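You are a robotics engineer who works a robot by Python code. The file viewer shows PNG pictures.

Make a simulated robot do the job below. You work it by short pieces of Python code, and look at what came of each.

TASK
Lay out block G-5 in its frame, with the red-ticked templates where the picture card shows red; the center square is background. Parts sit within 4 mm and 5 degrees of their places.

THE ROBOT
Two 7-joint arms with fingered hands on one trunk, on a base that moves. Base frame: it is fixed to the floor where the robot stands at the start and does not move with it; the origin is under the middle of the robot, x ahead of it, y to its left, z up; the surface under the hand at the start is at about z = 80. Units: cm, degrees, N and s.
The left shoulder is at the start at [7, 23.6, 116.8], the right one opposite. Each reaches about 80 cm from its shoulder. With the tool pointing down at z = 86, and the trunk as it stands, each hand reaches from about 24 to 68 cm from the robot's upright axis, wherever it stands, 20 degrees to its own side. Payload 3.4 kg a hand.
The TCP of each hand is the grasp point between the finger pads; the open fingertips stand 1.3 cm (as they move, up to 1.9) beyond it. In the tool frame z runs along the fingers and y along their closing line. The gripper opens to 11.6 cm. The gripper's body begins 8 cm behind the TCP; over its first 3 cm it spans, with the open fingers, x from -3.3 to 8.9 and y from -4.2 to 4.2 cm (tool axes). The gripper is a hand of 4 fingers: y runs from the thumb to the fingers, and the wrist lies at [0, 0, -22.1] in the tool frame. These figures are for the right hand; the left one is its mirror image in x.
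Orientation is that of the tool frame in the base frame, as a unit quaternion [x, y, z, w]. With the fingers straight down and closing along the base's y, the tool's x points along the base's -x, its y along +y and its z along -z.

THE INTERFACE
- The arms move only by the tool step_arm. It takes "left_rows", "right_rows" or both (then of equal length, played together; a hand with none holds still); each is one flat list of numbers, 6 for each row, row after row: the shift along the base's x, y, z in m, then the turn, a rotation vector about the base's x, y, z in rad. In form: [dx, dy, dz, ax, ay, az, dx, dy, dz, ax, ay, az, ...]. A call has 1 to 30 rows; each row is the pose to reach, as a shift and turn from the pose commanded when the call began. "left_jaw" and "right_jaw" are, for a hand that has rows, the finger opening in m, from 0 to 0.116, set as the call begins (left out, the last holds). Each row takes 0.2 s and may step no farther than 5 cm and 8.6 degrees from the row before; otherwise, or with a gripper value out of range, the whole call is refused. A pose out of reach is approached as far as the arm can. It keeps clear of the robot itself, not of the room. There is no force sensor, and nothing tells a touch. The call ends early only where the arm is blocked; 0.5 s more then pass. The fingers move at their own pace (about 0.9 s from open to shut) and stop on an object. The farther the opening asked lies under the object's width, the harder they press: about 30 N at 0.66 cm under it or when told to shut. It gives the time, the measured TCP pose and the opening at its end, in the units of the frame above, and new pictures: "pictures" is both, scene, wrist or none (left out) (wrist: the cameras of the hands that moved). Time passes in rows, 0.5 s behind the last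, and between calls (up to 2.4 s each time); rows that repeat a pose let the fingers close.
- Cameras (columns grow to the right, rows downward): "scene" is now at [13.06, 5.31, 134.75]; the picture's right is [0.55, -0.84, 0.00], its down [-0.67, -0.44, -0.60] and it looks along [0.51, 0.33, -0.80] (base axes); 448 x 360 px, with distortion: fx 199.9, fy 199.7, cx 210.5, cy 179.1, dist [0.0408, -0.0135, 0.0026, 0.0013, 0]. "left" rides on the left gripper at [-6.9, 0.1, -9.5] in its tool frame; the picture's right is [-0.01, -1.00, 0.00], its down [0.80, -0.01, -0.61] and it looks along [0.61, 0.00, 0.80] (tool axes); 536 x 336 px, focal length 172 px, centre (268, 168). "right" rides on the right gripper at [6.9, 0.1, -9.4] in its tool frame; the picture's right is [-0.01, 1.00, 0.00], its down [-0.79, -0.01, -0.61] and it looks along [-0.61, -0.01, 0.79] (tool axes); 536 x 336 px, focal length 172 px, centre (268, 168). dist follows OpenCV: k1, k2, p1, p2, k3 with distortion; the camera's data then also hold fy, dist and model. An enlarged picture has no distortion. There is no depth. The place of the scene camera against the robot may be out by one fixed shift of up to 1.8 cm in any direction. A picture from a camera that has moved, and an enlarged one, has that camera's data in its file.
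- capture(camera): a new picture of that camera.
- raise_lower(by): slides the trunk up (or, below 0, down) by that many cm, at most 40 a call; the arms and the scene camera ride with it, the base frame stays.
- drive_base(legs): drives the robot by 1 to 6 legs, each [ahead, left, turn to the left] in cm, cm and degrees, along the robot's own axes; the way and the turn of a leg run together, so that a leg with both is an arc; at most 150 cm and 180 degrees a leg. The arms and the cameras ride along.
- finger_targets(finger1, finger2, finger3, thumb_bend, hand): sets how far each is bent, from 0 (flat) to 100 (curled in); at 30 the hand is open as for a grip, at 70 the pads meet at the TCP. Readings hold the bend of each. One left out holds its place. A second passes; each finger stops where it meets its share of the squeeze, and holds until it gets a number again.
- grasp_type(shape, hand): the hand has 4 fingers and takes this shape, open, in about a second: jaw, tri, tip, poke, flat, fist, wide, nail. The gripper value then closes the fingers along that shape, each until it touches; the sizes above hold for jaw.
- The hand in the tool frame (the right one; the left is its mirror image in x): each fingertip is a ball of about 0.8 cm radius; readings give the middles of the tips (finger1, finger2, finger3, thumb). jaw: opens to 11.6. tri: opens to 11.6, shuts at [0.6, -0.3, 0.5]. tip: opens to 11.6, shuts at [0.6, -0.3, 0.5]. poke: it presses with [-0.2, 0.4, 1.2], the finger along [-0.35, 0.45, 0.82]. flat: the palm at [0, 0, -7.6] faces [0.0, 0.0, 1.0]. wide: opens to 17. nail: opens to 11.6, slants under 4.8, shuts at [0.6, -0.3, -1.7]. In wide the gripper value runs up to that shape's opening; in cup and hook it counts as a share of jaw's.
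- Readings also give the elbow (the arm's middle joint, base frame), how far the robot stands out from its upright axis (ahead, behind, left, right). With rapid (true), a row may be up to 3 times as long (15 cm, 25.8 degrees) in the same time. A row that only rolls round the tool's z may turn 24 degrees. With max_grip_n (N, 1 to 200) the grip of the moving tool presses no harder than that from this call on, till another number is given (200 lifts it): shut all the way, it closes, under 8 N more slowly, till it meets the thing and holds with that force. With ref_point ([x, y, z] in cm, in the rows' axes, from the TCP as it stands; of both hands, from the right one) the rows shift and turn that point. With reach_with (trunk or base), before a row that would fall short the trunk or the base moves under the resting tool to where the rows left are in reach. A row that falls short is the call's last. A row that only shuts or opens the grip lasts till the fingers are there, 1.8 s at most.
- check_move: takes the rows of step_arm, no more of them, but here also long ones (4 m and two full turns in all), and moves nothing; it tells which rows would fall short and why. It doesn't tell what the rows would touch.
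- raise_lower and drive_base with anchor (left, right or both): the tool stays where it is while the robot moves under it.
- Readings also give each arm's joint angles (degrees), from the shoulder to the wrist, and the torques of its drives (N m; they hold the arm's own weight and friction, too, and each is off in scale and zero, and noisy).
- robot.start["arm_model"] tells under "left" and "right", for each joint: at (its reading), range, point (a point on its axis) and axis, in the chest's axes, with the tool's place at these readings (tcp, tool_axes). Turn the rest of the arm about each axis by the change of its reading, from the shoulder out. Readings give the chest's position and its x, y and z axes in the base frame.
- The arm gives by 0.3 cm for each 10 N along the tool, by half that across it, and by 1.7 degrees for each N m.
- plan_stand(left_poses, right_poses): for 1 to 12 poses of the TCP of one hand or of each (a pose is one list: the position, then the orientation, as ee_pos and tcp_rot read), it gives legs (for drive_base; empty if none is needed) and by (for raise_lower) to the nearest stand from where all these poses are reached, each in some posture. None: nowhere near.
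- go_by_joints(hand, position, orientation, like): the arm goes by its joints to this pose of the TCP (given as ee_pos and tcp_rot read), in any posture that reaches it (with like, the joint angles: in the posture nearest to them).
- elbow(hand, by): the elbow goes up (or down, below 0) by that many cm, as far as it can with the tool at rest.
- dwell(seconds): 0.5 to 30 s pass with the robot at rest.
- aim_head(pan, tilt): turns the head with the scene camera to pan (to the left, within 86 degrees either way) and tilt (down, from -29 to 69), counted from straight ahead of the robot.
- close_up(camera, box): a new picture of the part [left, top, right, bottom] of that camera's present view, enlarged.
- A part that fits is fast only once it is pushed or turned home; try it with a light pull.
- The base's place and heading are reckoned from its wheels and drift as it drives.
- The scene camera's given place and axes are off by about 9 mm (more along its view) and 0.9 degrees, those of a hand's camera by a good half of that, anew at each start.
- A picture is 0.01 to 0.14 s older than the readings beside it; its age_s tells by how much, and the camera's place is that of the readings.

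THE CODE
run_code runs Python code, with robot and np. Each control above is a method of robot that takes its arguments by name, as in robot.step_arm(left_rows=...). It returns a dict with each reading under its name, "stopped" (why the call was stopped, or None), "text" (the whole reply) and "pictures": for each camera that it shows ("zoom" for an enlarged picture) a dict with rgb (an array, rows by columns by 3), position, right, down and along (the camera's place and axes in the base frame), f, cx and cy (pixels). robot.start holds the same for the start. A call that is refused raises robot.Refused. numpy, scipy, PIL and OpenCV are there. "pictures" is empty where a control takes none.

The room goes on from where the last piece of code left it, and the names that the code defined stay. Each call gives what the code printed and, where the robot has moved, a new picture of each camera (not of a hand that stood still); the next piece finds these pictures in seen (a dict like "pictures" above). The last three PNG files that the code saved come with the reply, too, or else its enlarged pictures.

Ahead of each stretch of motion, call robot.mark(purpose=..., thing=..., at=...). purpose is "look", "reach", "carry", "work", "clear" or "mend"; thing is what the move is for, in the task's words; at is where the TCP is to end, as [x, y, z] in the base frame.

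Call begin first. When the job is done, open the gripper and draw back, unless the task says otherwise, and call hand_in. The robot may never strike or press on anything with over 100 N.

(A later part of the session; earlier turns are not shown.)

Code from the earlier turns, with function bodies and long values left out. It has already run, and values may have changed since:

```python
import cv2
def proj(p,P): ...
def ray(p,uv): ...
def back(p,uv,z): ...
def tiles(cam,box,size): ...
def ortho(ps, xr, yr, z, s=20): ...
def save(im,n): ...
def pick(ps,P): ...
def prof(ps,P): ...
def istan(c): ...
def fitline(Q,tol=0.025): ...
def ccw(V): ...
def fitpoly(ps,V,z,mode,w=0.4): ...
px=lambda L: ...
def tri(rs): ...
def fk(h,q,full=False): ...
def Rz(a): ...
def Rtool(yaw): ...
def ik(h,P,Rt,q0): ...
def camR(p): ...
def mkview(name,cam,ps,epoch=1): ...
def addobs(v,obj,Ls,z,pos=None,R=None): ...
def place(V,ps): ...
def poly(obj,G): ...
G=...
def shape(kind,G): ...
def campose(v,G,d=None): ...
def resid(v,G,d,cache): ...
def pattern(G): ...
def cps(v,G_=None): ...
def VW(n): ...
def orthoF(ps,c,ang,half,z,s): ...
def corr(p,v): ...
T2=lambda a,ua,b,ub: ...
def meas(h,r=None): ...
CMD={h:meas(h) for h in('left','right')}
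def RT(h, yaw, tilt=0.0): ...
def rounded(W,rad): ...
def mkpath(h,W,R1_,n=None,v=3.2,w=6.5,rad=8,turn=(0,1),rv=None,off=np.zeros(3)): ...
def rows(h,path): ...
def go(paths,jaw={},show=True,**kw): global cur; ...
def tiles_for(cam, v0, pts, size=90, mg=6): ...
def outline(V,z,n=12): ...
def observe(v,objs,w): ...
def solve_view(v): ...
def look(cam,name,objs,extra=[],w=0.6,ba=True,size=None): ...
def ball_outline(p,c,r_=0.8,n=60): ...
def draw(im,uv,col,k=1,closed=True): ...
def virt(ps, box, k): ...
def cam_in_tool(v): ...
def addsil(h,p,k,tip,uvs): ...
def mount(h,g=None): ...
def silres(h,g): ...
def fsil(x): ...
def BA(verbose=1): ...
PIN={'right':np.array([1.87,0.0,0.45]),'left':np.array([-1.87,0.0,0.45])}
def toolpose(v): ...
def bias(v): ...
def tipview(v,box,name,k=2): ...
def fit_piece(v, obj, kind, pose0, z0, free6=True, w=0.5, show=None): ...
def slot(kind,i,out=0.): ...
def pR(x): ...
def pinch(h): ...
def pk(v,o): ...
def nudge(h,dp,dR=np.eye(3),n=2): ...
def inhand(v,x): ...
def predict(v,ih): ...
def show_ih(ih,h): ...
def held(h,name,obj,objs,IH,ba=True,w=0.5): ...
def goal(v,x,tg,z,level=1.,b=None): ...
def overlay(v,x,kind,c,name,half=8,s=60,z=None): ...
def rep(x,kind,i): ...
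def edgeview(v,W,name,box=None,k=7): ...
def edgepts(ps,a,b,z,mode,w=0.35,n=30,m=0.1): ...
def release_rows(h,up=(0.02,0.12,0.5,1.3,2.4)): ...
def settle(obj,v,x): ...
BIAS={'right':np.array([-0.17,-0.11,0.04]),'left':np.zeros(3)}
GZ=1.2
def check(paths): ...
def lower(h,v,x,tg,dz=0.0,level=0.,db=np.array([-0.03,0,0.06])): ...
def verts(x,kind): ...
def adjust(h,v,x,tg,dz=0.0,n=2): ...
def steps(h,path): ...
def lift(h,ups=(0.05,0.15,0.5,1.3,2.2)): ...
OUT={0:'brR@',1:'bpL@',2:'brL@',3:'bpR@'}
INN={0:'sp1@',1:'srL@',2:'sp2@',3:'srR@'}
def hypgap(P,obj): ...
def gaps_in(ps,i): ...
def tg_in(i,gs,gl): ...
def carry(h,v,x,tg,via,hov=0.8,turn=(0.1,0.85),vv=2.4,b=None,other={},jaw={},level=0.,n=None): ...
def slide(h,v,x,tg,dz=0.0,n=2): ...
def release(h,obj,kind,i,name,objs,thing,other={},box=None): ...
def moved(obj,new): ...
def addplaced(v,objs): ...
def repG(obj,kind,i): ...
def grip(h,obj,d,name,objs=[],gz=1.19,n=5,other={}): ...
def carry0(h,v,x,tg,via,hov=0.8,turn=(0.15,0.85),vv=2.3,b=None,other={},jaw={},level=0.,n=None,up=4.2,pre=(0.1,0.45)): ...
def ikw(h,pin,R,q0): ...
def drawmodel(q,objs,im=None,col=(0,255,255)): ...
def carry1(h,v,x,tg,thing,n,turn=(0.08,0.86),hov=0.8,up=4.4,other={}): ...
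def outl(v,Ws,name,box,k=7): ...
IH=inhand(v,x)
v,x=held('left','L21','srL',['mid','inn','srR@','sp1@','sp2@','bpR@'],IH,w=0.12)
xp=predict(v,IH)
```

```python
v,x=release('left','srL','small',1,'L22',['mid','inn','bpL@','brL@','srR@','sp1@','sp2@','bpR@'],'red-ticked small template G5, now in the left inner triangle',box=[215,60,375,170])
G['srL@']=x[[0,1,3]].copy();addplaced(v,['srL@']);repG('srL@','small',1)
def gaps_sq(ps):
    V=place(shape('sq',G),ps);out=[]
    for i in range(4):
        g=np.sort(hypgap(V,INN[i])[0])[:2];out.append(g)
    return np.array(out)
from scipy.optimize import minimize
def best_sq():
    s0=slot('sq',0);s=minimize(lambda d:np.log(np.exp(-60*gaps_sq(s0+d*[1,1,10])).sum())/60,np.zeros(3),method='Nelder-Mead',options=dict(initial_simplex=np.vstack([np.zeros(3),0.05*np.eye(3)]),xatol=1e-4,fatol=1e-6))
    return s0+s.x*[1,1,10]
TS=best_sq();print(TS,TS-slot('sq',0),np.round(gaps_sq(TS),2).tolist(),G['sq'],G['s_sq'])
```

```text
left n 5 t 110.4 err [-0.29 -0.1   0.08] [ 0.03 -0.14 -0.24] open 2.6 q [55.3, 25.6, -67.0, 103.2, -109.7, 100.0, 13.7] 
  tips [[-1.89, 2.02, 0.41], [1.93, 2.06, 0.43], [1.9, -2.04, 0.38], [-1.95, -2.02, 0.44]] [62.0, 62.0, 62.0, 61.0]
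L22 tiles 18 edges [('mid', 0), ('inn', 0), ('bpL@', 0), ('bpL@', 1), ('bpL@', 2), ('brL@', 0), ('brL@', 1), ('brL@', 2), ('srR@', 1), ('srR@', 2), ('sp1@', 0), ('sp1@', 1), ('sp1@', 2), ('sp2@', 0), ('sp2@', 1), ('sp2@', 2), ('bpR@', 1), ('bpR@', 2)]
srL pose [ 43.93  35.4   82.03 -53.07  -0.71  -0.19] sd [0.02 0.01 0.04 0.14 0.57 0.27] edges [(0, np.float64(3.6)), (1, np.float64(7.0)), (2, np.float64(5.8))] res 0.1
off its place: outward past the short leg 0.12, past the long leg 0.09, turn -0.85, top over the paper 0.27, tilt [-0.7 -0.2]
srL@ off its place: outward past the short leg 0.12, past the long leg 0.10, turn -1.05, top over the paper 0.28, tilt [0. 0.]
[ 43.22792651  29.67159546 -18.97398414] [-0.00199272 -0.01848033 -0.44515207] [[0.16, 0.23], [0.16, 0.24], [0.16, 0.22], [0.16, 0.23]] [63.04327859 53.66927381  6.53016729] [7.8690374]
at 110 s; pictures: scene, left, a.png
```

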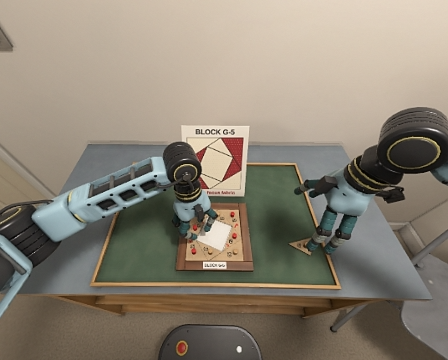

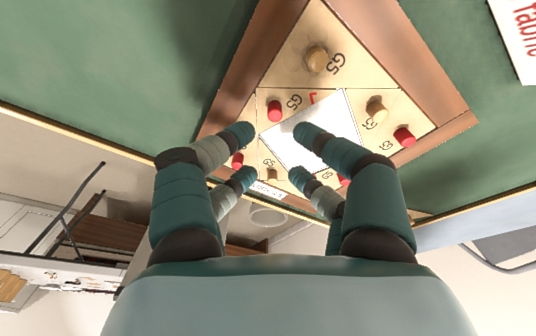

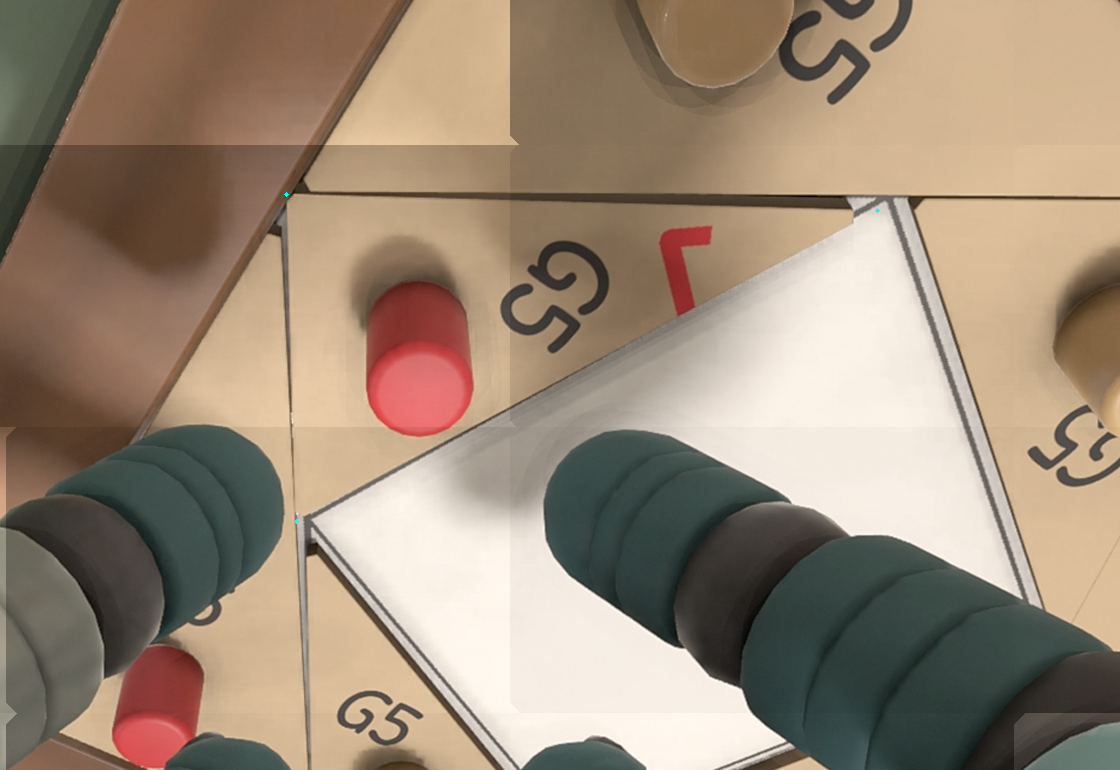

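```python
BIAS['left']=np.array([-0.22,-0.02,-0.07])
Rl=RT('left',108,10);tl=np.r_[G['sq'][:2],G['z'][0]+GZ+0.02]-BIAS['left'];p0=pinch('left')
pl=mkpath('left',[p0+[3,7,1.3],tl+[0,0,5],tl],Rl,off=PIN['left'],rad=4,turn=(0,0.78),n=17)
print(steps('left',pl));check({'left':pl})
robot.mark(purpose='reach',thing='center square template G5',at=pl[-1][0].tolist())
r=go({'left':pl})
vl=look('left','L23',['sq']);BA(0);dl=pk(vl,'sq');tipview(vl,[206,85,336,167],'b.png');
```

```text
(np.float64(2.711782211927201), np.float64(6.490107406487414))
every row is in reach
left n 17 t 114.2 err [-0.13 -0.01  0.12] [ 0.2   0.2  -0.21] open 2.6 q [63.3, 22.2, -56.7, 48.6, -114.6, 83.8, 32.9] 
  tips [[-1.89, 2.02, 0.41], [1.93, 2.06, 0.43], [1.9, -2.04, 0.38], [-1.95, -2.02, 0.44]] [62.0, 62.0, 62.0, 61.0]
L23 tiles 13 edges [('sq', 0), ('sq', 1), ('sq', 2), ('sq', 3)]
pinch - knob [ 0.108 -0.02   1.324] bias [-0.11 -0.04  0.03] [ 0.07  0.29 -0.16]
at 114 s; pictures: scene, left, b.png
```

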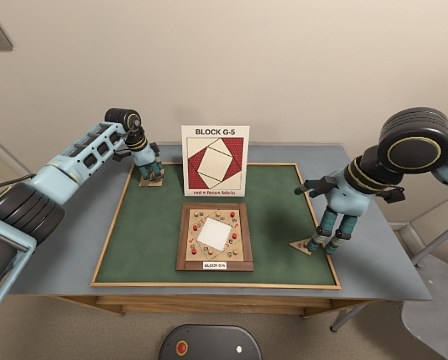

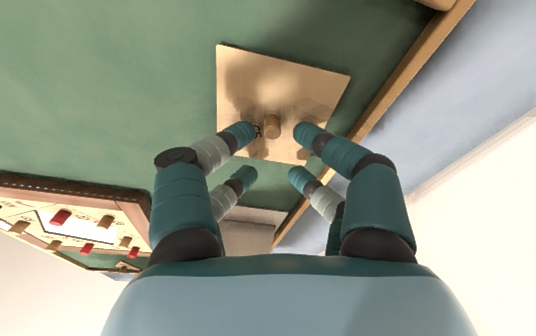

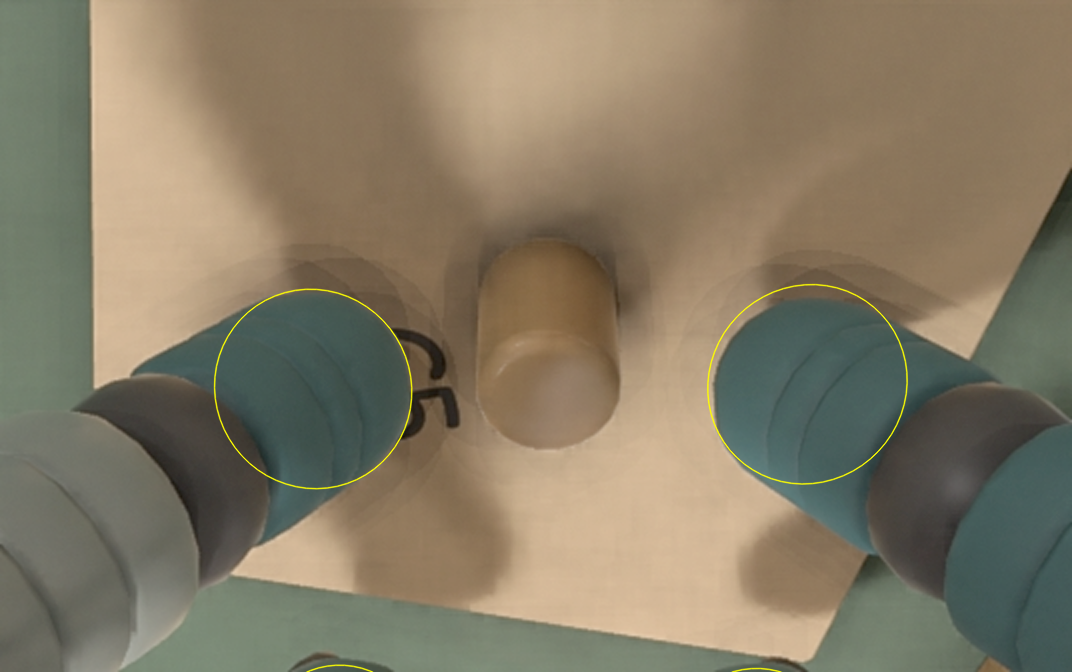

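```python
v,x,IH=grip('left','sq',dl,'L24',gz=1.14,n=6)
```

```text
left n 6 t 115.9 err [-0.28 -0.02  0.23] [ 0.06  0.02 -0.2 ] open 0.19 q [62.9, 22.5, -56.7, 49.4, -114.6, 83.7, 33.3] 
  tips [[-1.92, 1.23, 0.51], [1.92, 0.7, 0.48], [1.83, -0.69, 0.51], [-1.88, -1.23, 0.56]] [67.0, 70.0, 70.0, 68.0]
L24 tiles 15 edges [('sq', 0), ('sq', 1), ('sq', 2), ('sq', 3)]
sq pose [63.06 53.68 80.8   5.92  0.09 -0.01] sd [0.   0.   0.01 0.04 0.08 0.14] edges [(0, np.float64(7.1)), (1, np.float64(5.5)), (2, np.float64(5.3)), (3, np.float64(7.1))] res 0.4
[63.04 53.67  6.53] 80.8472859546788
pinch - knob [ 0.013 -0.037  1.11 ] bias [-0.1  -0.07  0.  ] [ 0.13  0.22 -0.14]
in hand: knob at grip height [-0.06 -0.01  0.1 ] rot [-102.    -9.9   -0.2]
at 116 s; pictures: scene, left, a.png
```

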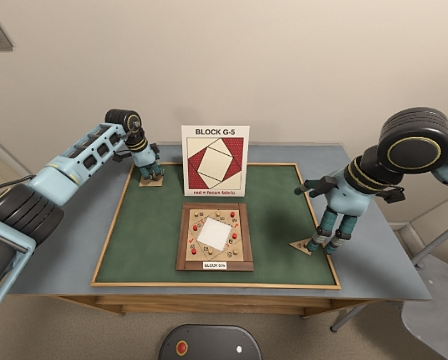

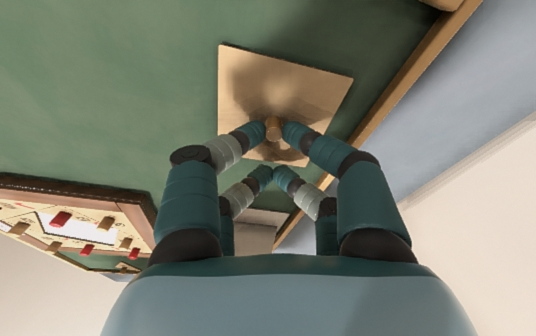

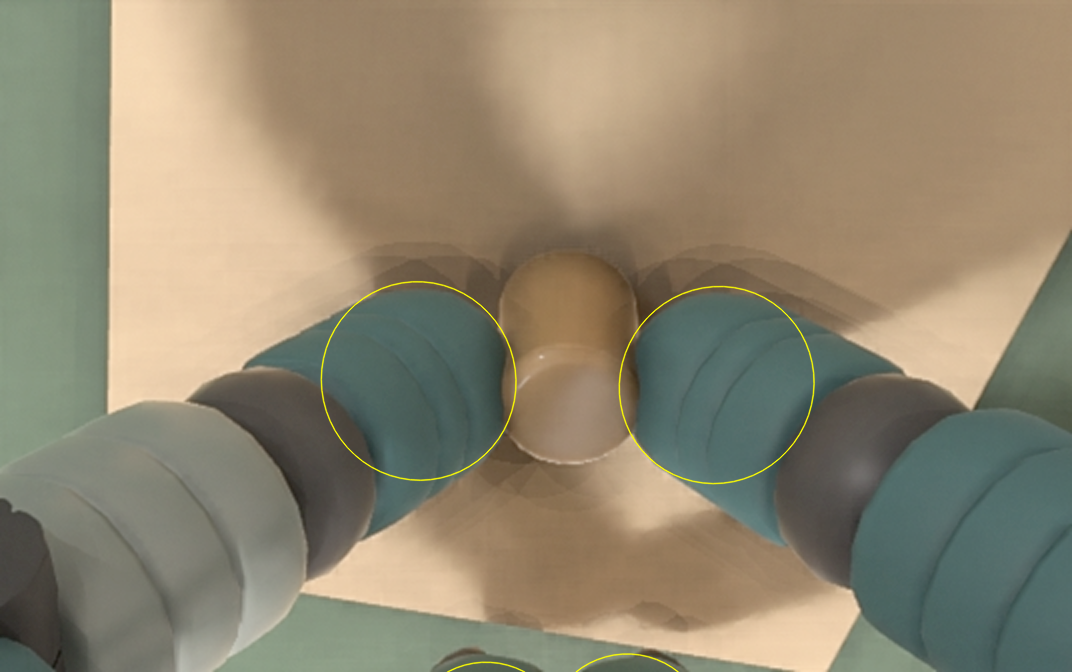

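```python
h='left';BIAS['left']=np.array([-0.18,-0.13,-0.02]);TS=best_sq()
ZP=G['z'][1]+0.3;pin,Rn=goal(v,x,TS,ZP+0.7,level=0.,b=BIAS[h])
P,R=CMD[h];head=[(P+[0,0,u],R) for u in(0.1,0.5)];CMD[h]=head[-1];p0=pinch(h)
path=head+mkpath(h,[p0+[0,0,3.6],(51.5,47.5,87.1),pin+[0,0,3.3],pin],Rn,off=PIN[h],rad=3,turn=(0.12,0.75),n=17);CMD[h]=(P,R)
print(steps(h,path));check({h:path})
robot.mark(purpose='carry',thing='center square template G5 to the middle of the frame',at=(path[-1][0]-[0,0,0.7]).tolist())
r=go({h:path})
REF=['bpL@','brL@','srL@','sp1@','sp2@','brR@','bpR@','srR@']
v,x=held('left','L25','sq',REF,IH,w=0.2);xp=predict(v,IH)
for y in(x,xp): print(np.round(y[[0,1,3]]-TS,2),round(y[2]-G['z'][1],2),np.round(gaps_sq(y[[0,1,3]]),2).tolist())
print(bias(v),v['rms'],v['d'])
outl(v,[(verts(xp,'sq'),(0,255,255)),(verts(x,'sq'),(255,0,255))],'a.png',[195,20,375,180],6)
```

```text
(np.float64(3.1849784648631005), np.float64(2.8488678302916846))
every row is in reach
left n 19 t 120.2 err [-0.42 -0.18  0.04] [-0.01 -0.06  0.14] open 0.38 q [50.0, 16.9, -67.2, 101.1, -121.9, 95.1, 61.9] 
  tips [[-1.92, 1.23, 0.51], [1.87, 0.69, 0.51], [1.94, -0.6, 0.51], [-1.92, -1.17, 0.47]] [67.0, 71.0, 71.0, 67.0]
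L25 tiles 23 edges [('bpL@', 1), ('bpL@', 2), ('brL@', 0), ('brL@', 1), ('srL@', 0), ('srL@', 1), ('srL@', 2), ('sp1@', 0), ('sp1@', 2), ('sp2@', 0), ('sp2@', 1), ('sp2@', 2), ('brR@', 0), ('bpR@', 1), ('bpR@', 2), ('srR@', 2)]
sq pose [ 43.15  29.69  82.69 -19.08  -0.38  -2.07] sd [0.   0.   0.01 0.04 0.09 0.14] edges [(0, np.float64(7.1)), (1, np.float64(5.5)), (2, np.float64(5.1)), (3, np.float64(7.2))] res 1.8
predicted [ 43.11  29.71  82.7  -18.77  -0.1   -0.01]
in hand: knob at grip height [-0.05 -0.02  0.12] rot [-102.6   -9.8   -2.3]
[-0.08  0.02 -0.11] 0.94 [[0.24, 0.32], [0.17, 0.25], [0.08, 0.14], [0.14, 0.23]]
[-0.12  0.04  0.2 ] 0.95 [[0.3, 0.34], [0.14, 0.26], [0.02, 0.11], [0.17, 0.22]]
(array([-0.30068971, -0.08544659, -0.07226578]), array([0.02242974, 0.14907579, 0.056665  ])) 0.45990574568143794 [-0.08289048 -0.06060066  0.01632199 -0.08741587  0.10801443 -0.00802944]
at 120 s; pictures: scene, left, a.png
```

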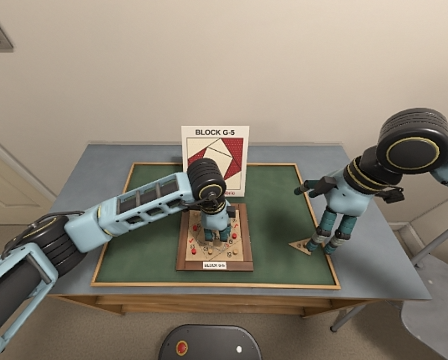

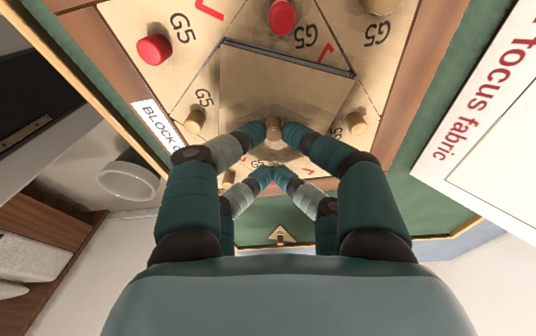

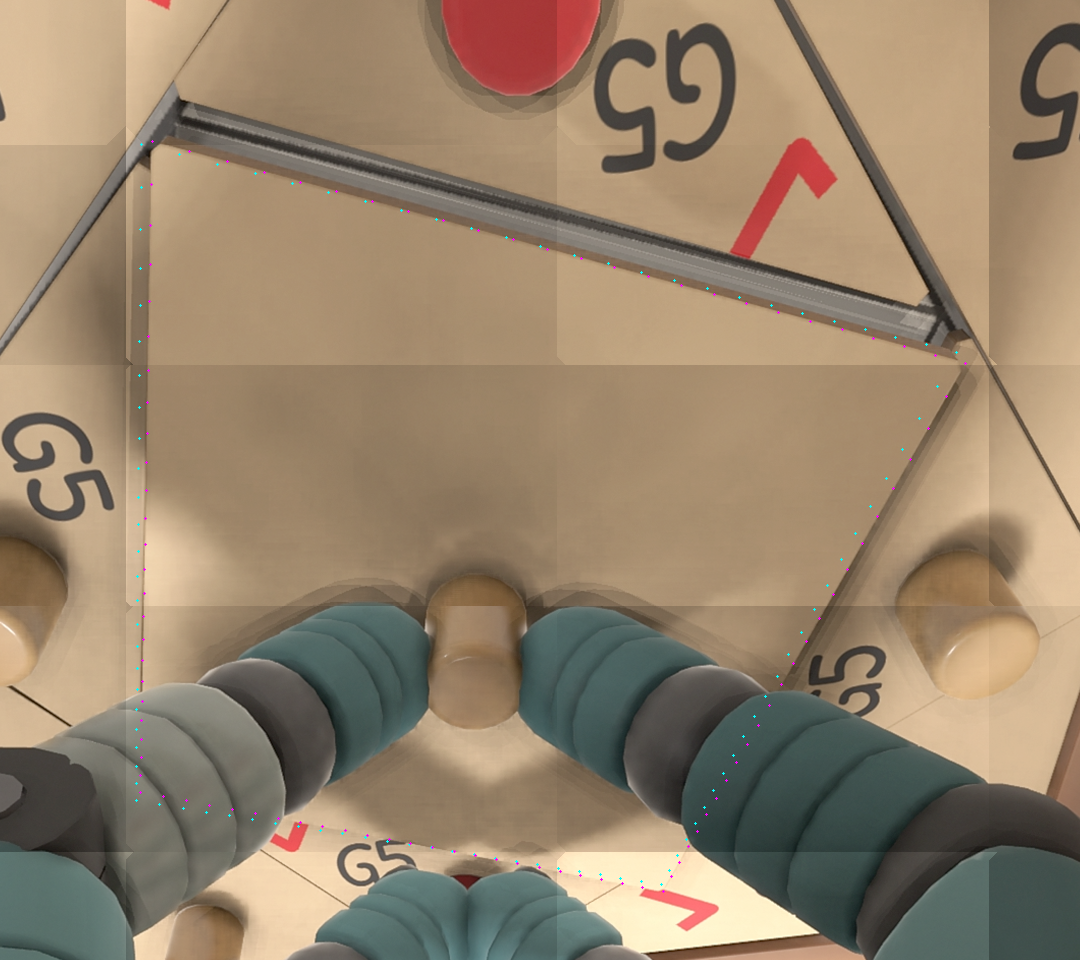

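```python
IH=inhand(v,x)
r=lower('left',v,x,TS,dz=0.02,level=0.85,db=np.array([0.03,-0.02,0.02]))
v,x=held('left','L26','sq',REF,IH,w=0.14);xp=predict(v,IH)
for y in(x,xp): print(np.round(y[[0,1,3]]-TS,2),round(y[2]-G['z'][1],2),np.round(gaps_sq(y[[0,1,3]]),2).tolist())
print(bias(v),v['rms'],v['d'])
outl(v,[(verts(xp,'sq'),(0,255,255)),(verts(x,'sq'),(255,0,255))],'a.png',[195,20,375,180],6)
z=robot.close_up(camera='right',box=[225,150,305,200])['pictures']['zoom'];save(cv2.resize(z['rgb'],None,fx=2,fy=2,interpolation=cv2.INTER_CUBIC),'b.png')
```

```text
left n 3 t 121.1 err [-0.38  0.01  0.11] [ 0.26 -0.06  0.04] open 0.38 q [50.1, 16.1, -67.3, 98.6, -120.9, 95.3, 60.9] 
  tips [[-1.92, 1.23, 0.51], [1.87, 0.69, 0.51], [1.94, -0.6, 0.51], [-1.92, -1.17, 0.47]] [67.0, 71.0, 71.0, 67.0]
L26 tiles 23 edges [('bpL@', 1), ('bpL@', 2), ('brL@', 0), ('brL@', 1), ('srL@', 0), ('srL@', 1), ('srL@', 2), ('sp1@', 0), ('sp1@', 1), ('sp1@', 2), ('sp2@', 0), ('sp2@', 1), ('sp2@', 2), ('brR@', 0), ('brR@', 1), ('brR@', 2), ('bpR@', 1), ('bpR@', 2), ('srR@', 1), ('srR@', 2)]
sq pose [ 43.17  29.79  82.12 -19.32   0.17  -0.03] sd [0.   0.   0.01 0.04 0.09 0.13] edges [(0, np.float64(7.1)), (1, np.float64(5.5)), (2, np.float64(5.3)), (3, np.float64(7.1))] res 5.2
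predicted [ 43.18  29.77  82.08 -19.12   0.2   -0.3 ]
in hand: knob at grip height [-0.06 -0.01  0.08] rot [-102.8   -9.8   -2. ]
[-0.05  0.12 -0.34] 0.36 [[0.22, 0.34], [0.08, 0.13], [0.09, 0.11], [0.23, 0.35]]
[-0.05  0.1  -0.15] 0.33 [[0.22, 0.31], [0.09, 0.16], [0.09, 0.14], [0.23, 0.32]]
(array([-0.31570902, -0.01215674, -0.04095182]), array([ 0.27832206,  0.15574373, -0.09226064])) 0.4104254578785066 [ 0.04811099  0.06574945 -0.0633181   0.04364985  0.0053718   0.02022475]
at 121 s; pictures: scene, left, a.png, b.png
```

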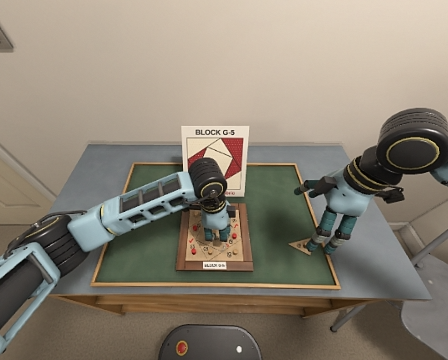

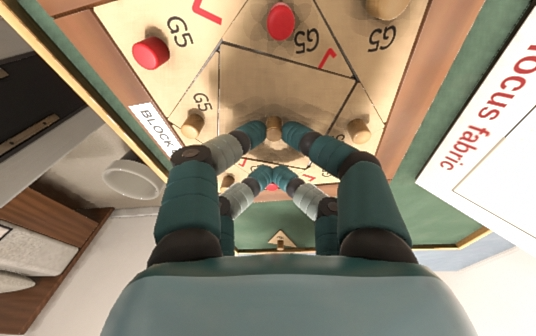

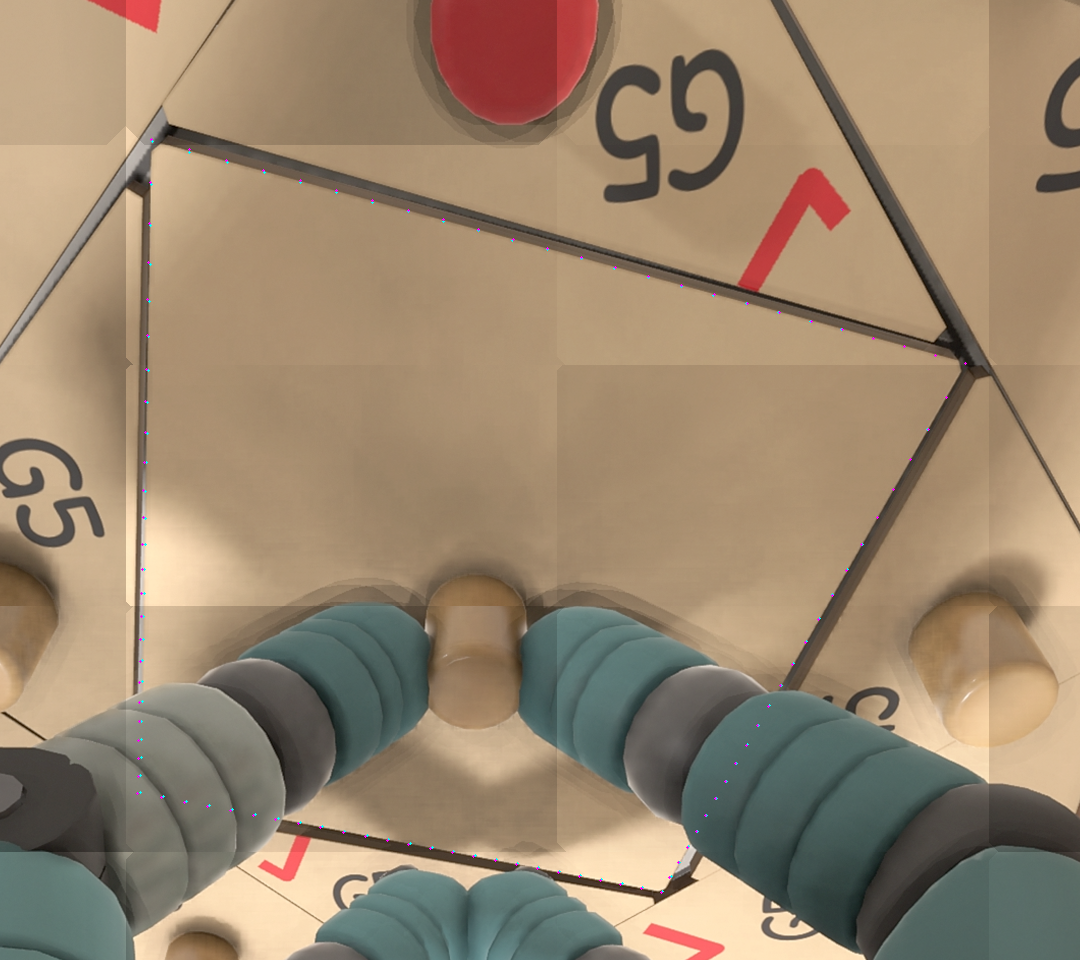

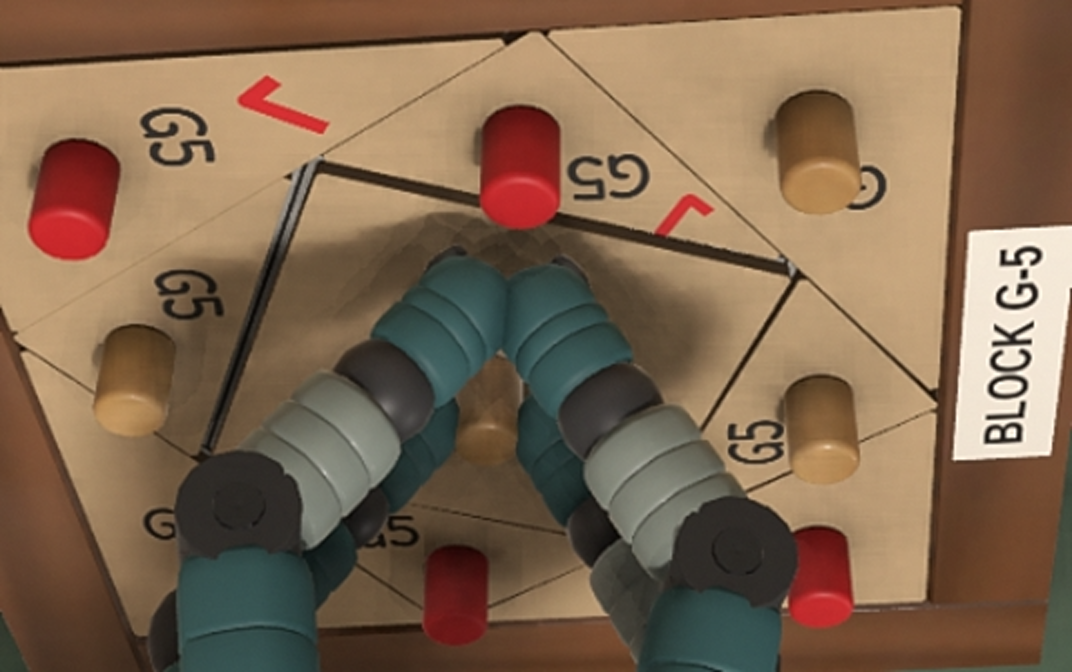

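```python
pa=release_rows('left');robot.mark(purpose='clear',thing='center square template G5, now in the middle of the frame',at=pa[-1][0].tolist())
r=go({'left':pa},{'left':2.4})
G['sq@']=x[[0,1,3]].copy()
v=look('left','L27',REF,extra=outline(*poly('sq@',G)),w=0.3);BA(0)
x,W=fit_piece(v,'sq','sq',G['sq@'],G['z'][2],w=0.14);rep(x,'sq',0)
outl(v,[(W,(255,0,255))],'a.png',[195,20,375,180],6)
```

```text
left n 5 t 123.2 err [-0.19  0.03 -0.12] [ 0.25 -0.22  0.05] open 2.39 q [52.0, 15.7, -65.8, 100.1, -118.9, 98.2, 62.3] 
  tips [[-1.92, 2.0, 0.54], [1.88, 1.99, 0.56], [1.94, -1.95, 0.55], [-1.94, -2.0, 0.47]] [61.0, 62.0, 62.0, 61.0]
L27 tiles 22 edges [('bpL@', 1), ('bpL@', 2), ('brL@', 0), ('brL@', 1), ('srL@', 0), ('srL@', 1), ('srL@', 2), ('sp1@', 0), ('sp1@', 1), ('sp1@', 2), ('sp2@', 0), ('sp2@', 1), ('sp2@', 2), ('brR@', 0), ('brR@', 1), ('brR@', 2), ('bpR@', 0), ('bpR@', 1), ('bpR@', 2), ('srR@', 0), ('srR@', 1), ('srR@', 2)]
sq pose [ 43.12  29.76  82.06 -19.21  -0.05   0.15] sd [0.   0.   0.01 0.06 0.13 0.2 ] edges [(0, np.float64(7.1)), (1, np.float64(6.7)), (2, np.float64(4.6)), (3, np.float64(4.2))] res 1.0
off its place: outward past the short leg 0.13, past the long leg 0.04, turn -0.69, top over the paper 0.30, tilt [-0.   0.2]
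at 123 s; pictures: scene, left, a.png
```

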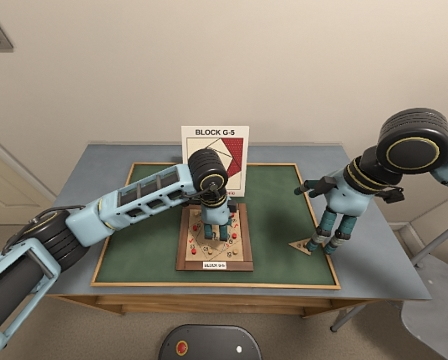

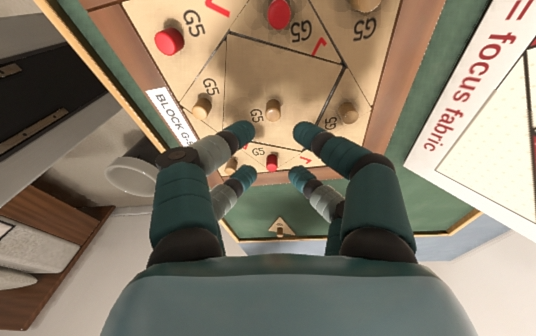

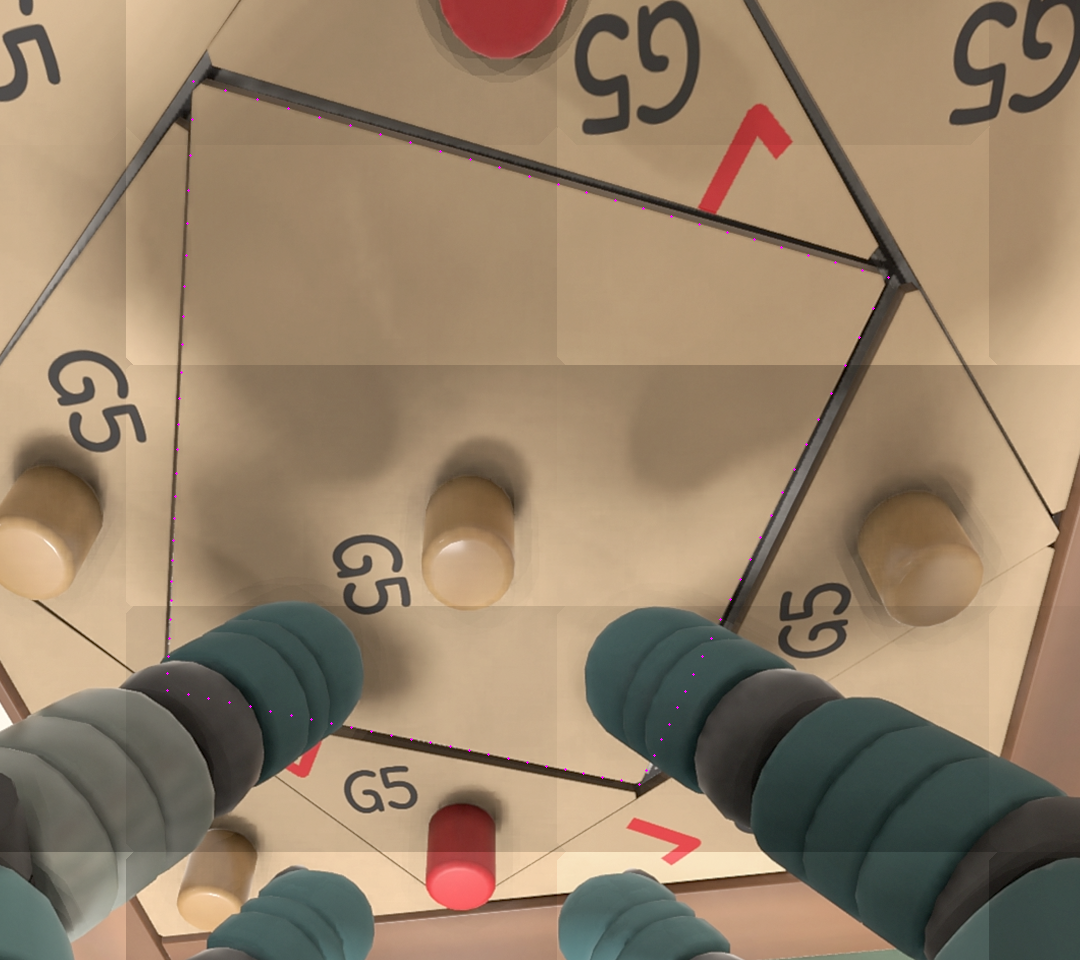

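```python
p0=pinch('left');Rl=RT('left',90,10)
pl=mkpath('left',[p0+[-0.5,1.5,5.5],(41,53,97)],Rl,off=PIN['left'],rad=5,n=11)
print(steps('left',pl));check({'left':pl})
robot.mark(purpose='clear',thing='finished block G-5',at=pl[-1][0].tolist())
r=go({'left':pl},{'left':11.6})
G['sq@']=x[[0,1,3]].copy();ALL=REF+['sq@']
vs=look('scene','S3',ALL+['g6'],extra=outline(*poly('out',G))+outline(place(pattern(G)[0]*1.35,G['frame']),82),w=0.3);BA(0)
im=orthoF(cps(vs),G['frame'],G['frame'][2],11,G['z'][2],45)
C,M,I=pattern(G)
for V in (C,M,I): draw(im,np.c_[11-V[:,1],11-V[:,0]]*45,(0,255,255))
save(im,'a.png')
for o,k,i in [(OUT[i],'big',i) for i in range(4)]+[(INN[i],'small',i) for i in range(4)]+[('sq@','sq',0)]:
    s=slot(k,i);print(o,'off mm %.1f  turn %.1f'%(10*np.linalg.norm(G[o][:2]-s[:2]),(G[o][2]-s[2]+180)%360-180))
print('scene rms',vs['rms'],'g6',G['g6'])
z=robot.close_up(camera='scene',box=[130,118,310,280])['pictures']['zoom'];save(cv2.resize(z['rgb'],None,fx=2,fy=2,interpolation=cv2.INTER_CUBIC),'b.png')
z=robot.close_up(camera='right',box=[210,140,320,209])['pictures']['zoom'];save(cv2.resize(z['rgb'],None,fx=2,fy=2,interpolation=cv2.INTER_CUBIC),'c.png')
```

```text
(np.float64(3.562919851499928), np.float64(0.783376415731713))
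every row is in reach
left n 11 t 126.7 err [-0.06 -0.07 -0.03] [ 0.18  0.07 -0.09] open 11.59 q [58.2, 63.1, -50.2, 124.3, -89.4, 98.7, 52.9] 
  tips [[-1.9, 6.62, 0.59], [1.89, 6.61, 0.54], [1.9, -6.56, 0.43], [-1.94, -6.63, 0.53]] [30.0, 30.0, 30.0, 30.0]
S3 tiles 11 edges [('bpL@', 0), ('bpL@', 1), ('bpL@', 2), ('brL@', 0), ('brL@', 1), ('brL@', 2), ('srL@', 0), ('srL@', 1), ('srL@', 2), ('sp1@', 0), ('sp1@', 1), ('sp1@', 2), ('sp2@', 0), ('sp2@', 1), ('sp2@', 2), ('brR@', 0), ('brR@', 1), ('brR@', 2), ('bpR@', 0), ('bpR@', 1), ('bpR@', 2), ('srR@', 0), ('srR@', 1), ('srR@', 2), ('sq@', 0), ('sq@', 1), ('sq@', 2), ('sq@', 3), ('g6', 1), ('g6', 2)]
brR@ off mm 1.1  turn -0.0
bpL@ off mm 1.1  turn 0.1
brL@ off mm 1.2  turn 0.1
bpR@ off mm 1.3  turn 0.0
sp1@ off mm 1.5  turn 0.1
srL@ off mm 1.5  turn -1.1
sp2@ off mm 1.5  turn -0.9
srR@ off mm 1.6  turn 0.1
sq@ off mm 1.2  turn -0.6
scene rms 0.7663818992844075 g6 [42.0672718   4.05426973 64.12543589]
at 127 s; pictures: scene, left, a.png, b.png, c.png
```

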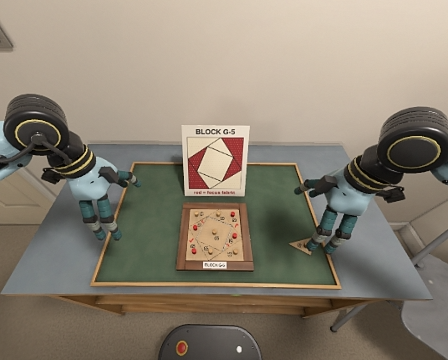

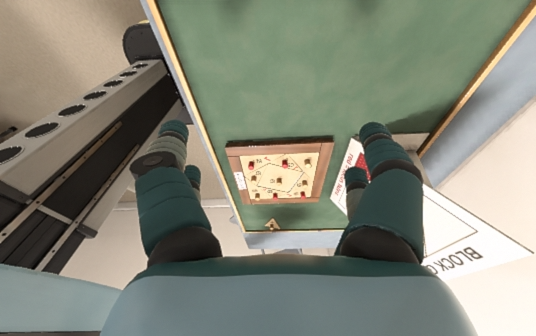

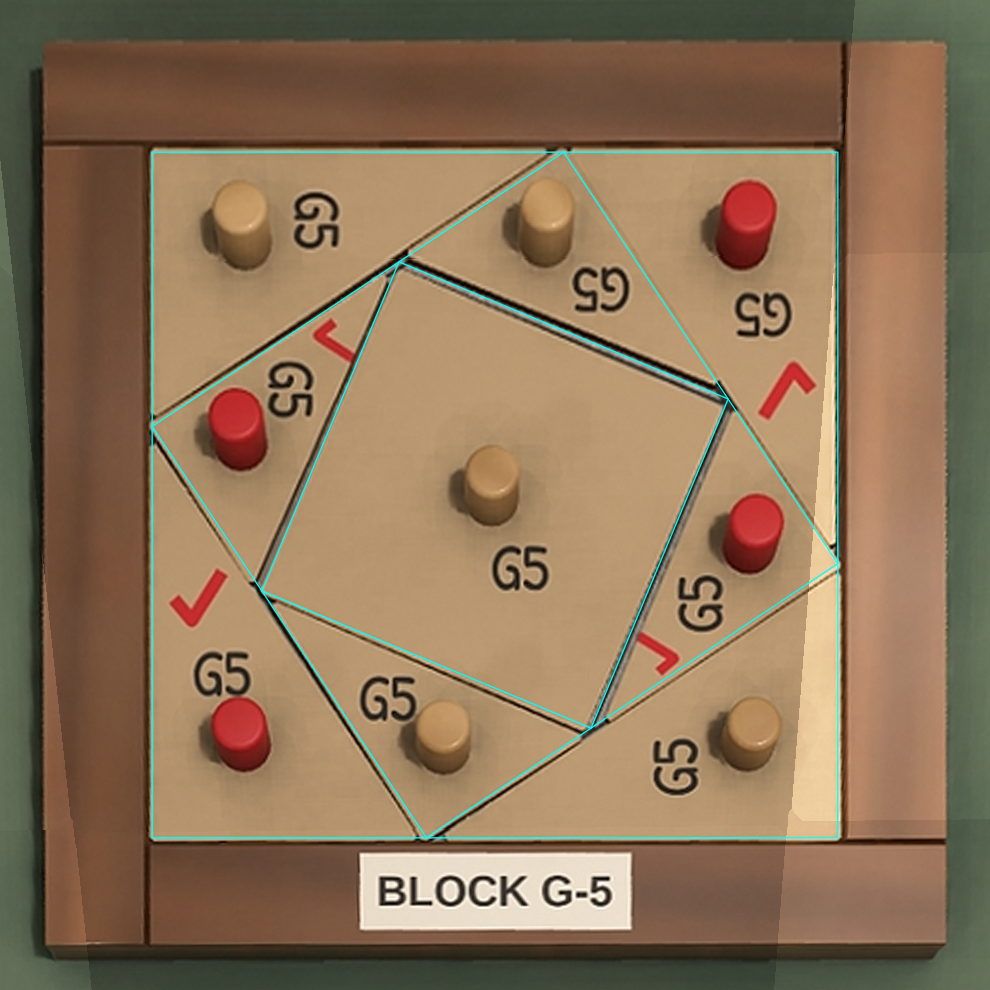

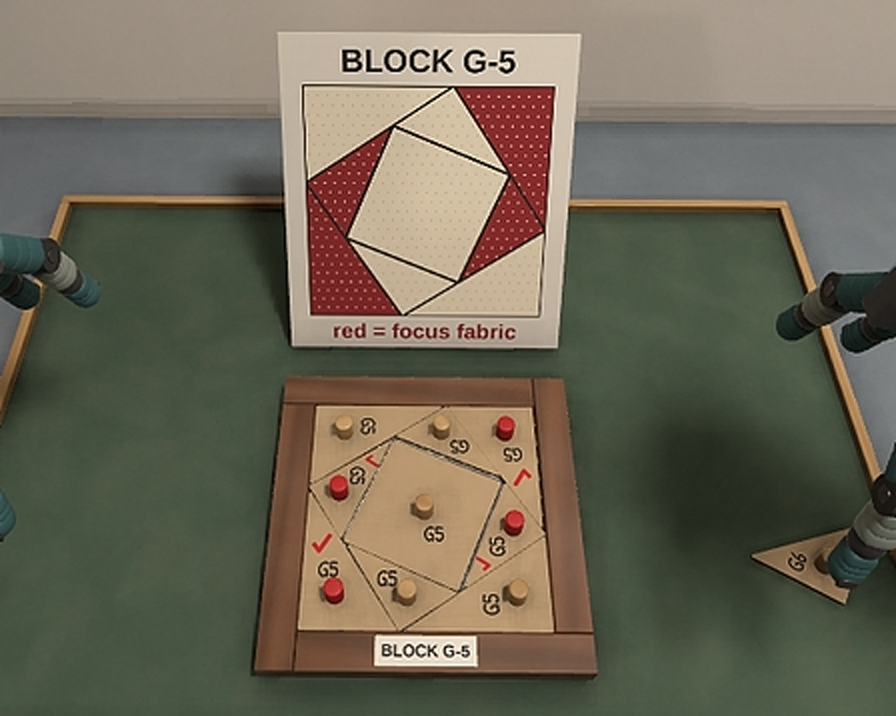

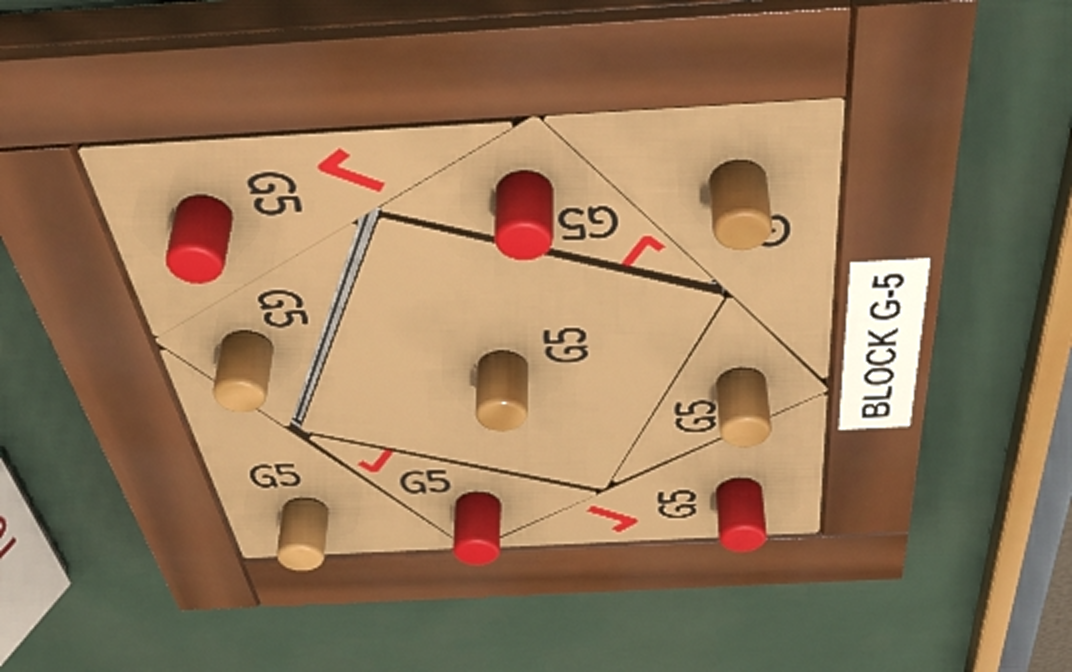

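Request:
hand_in()

```text
Handed in.
```

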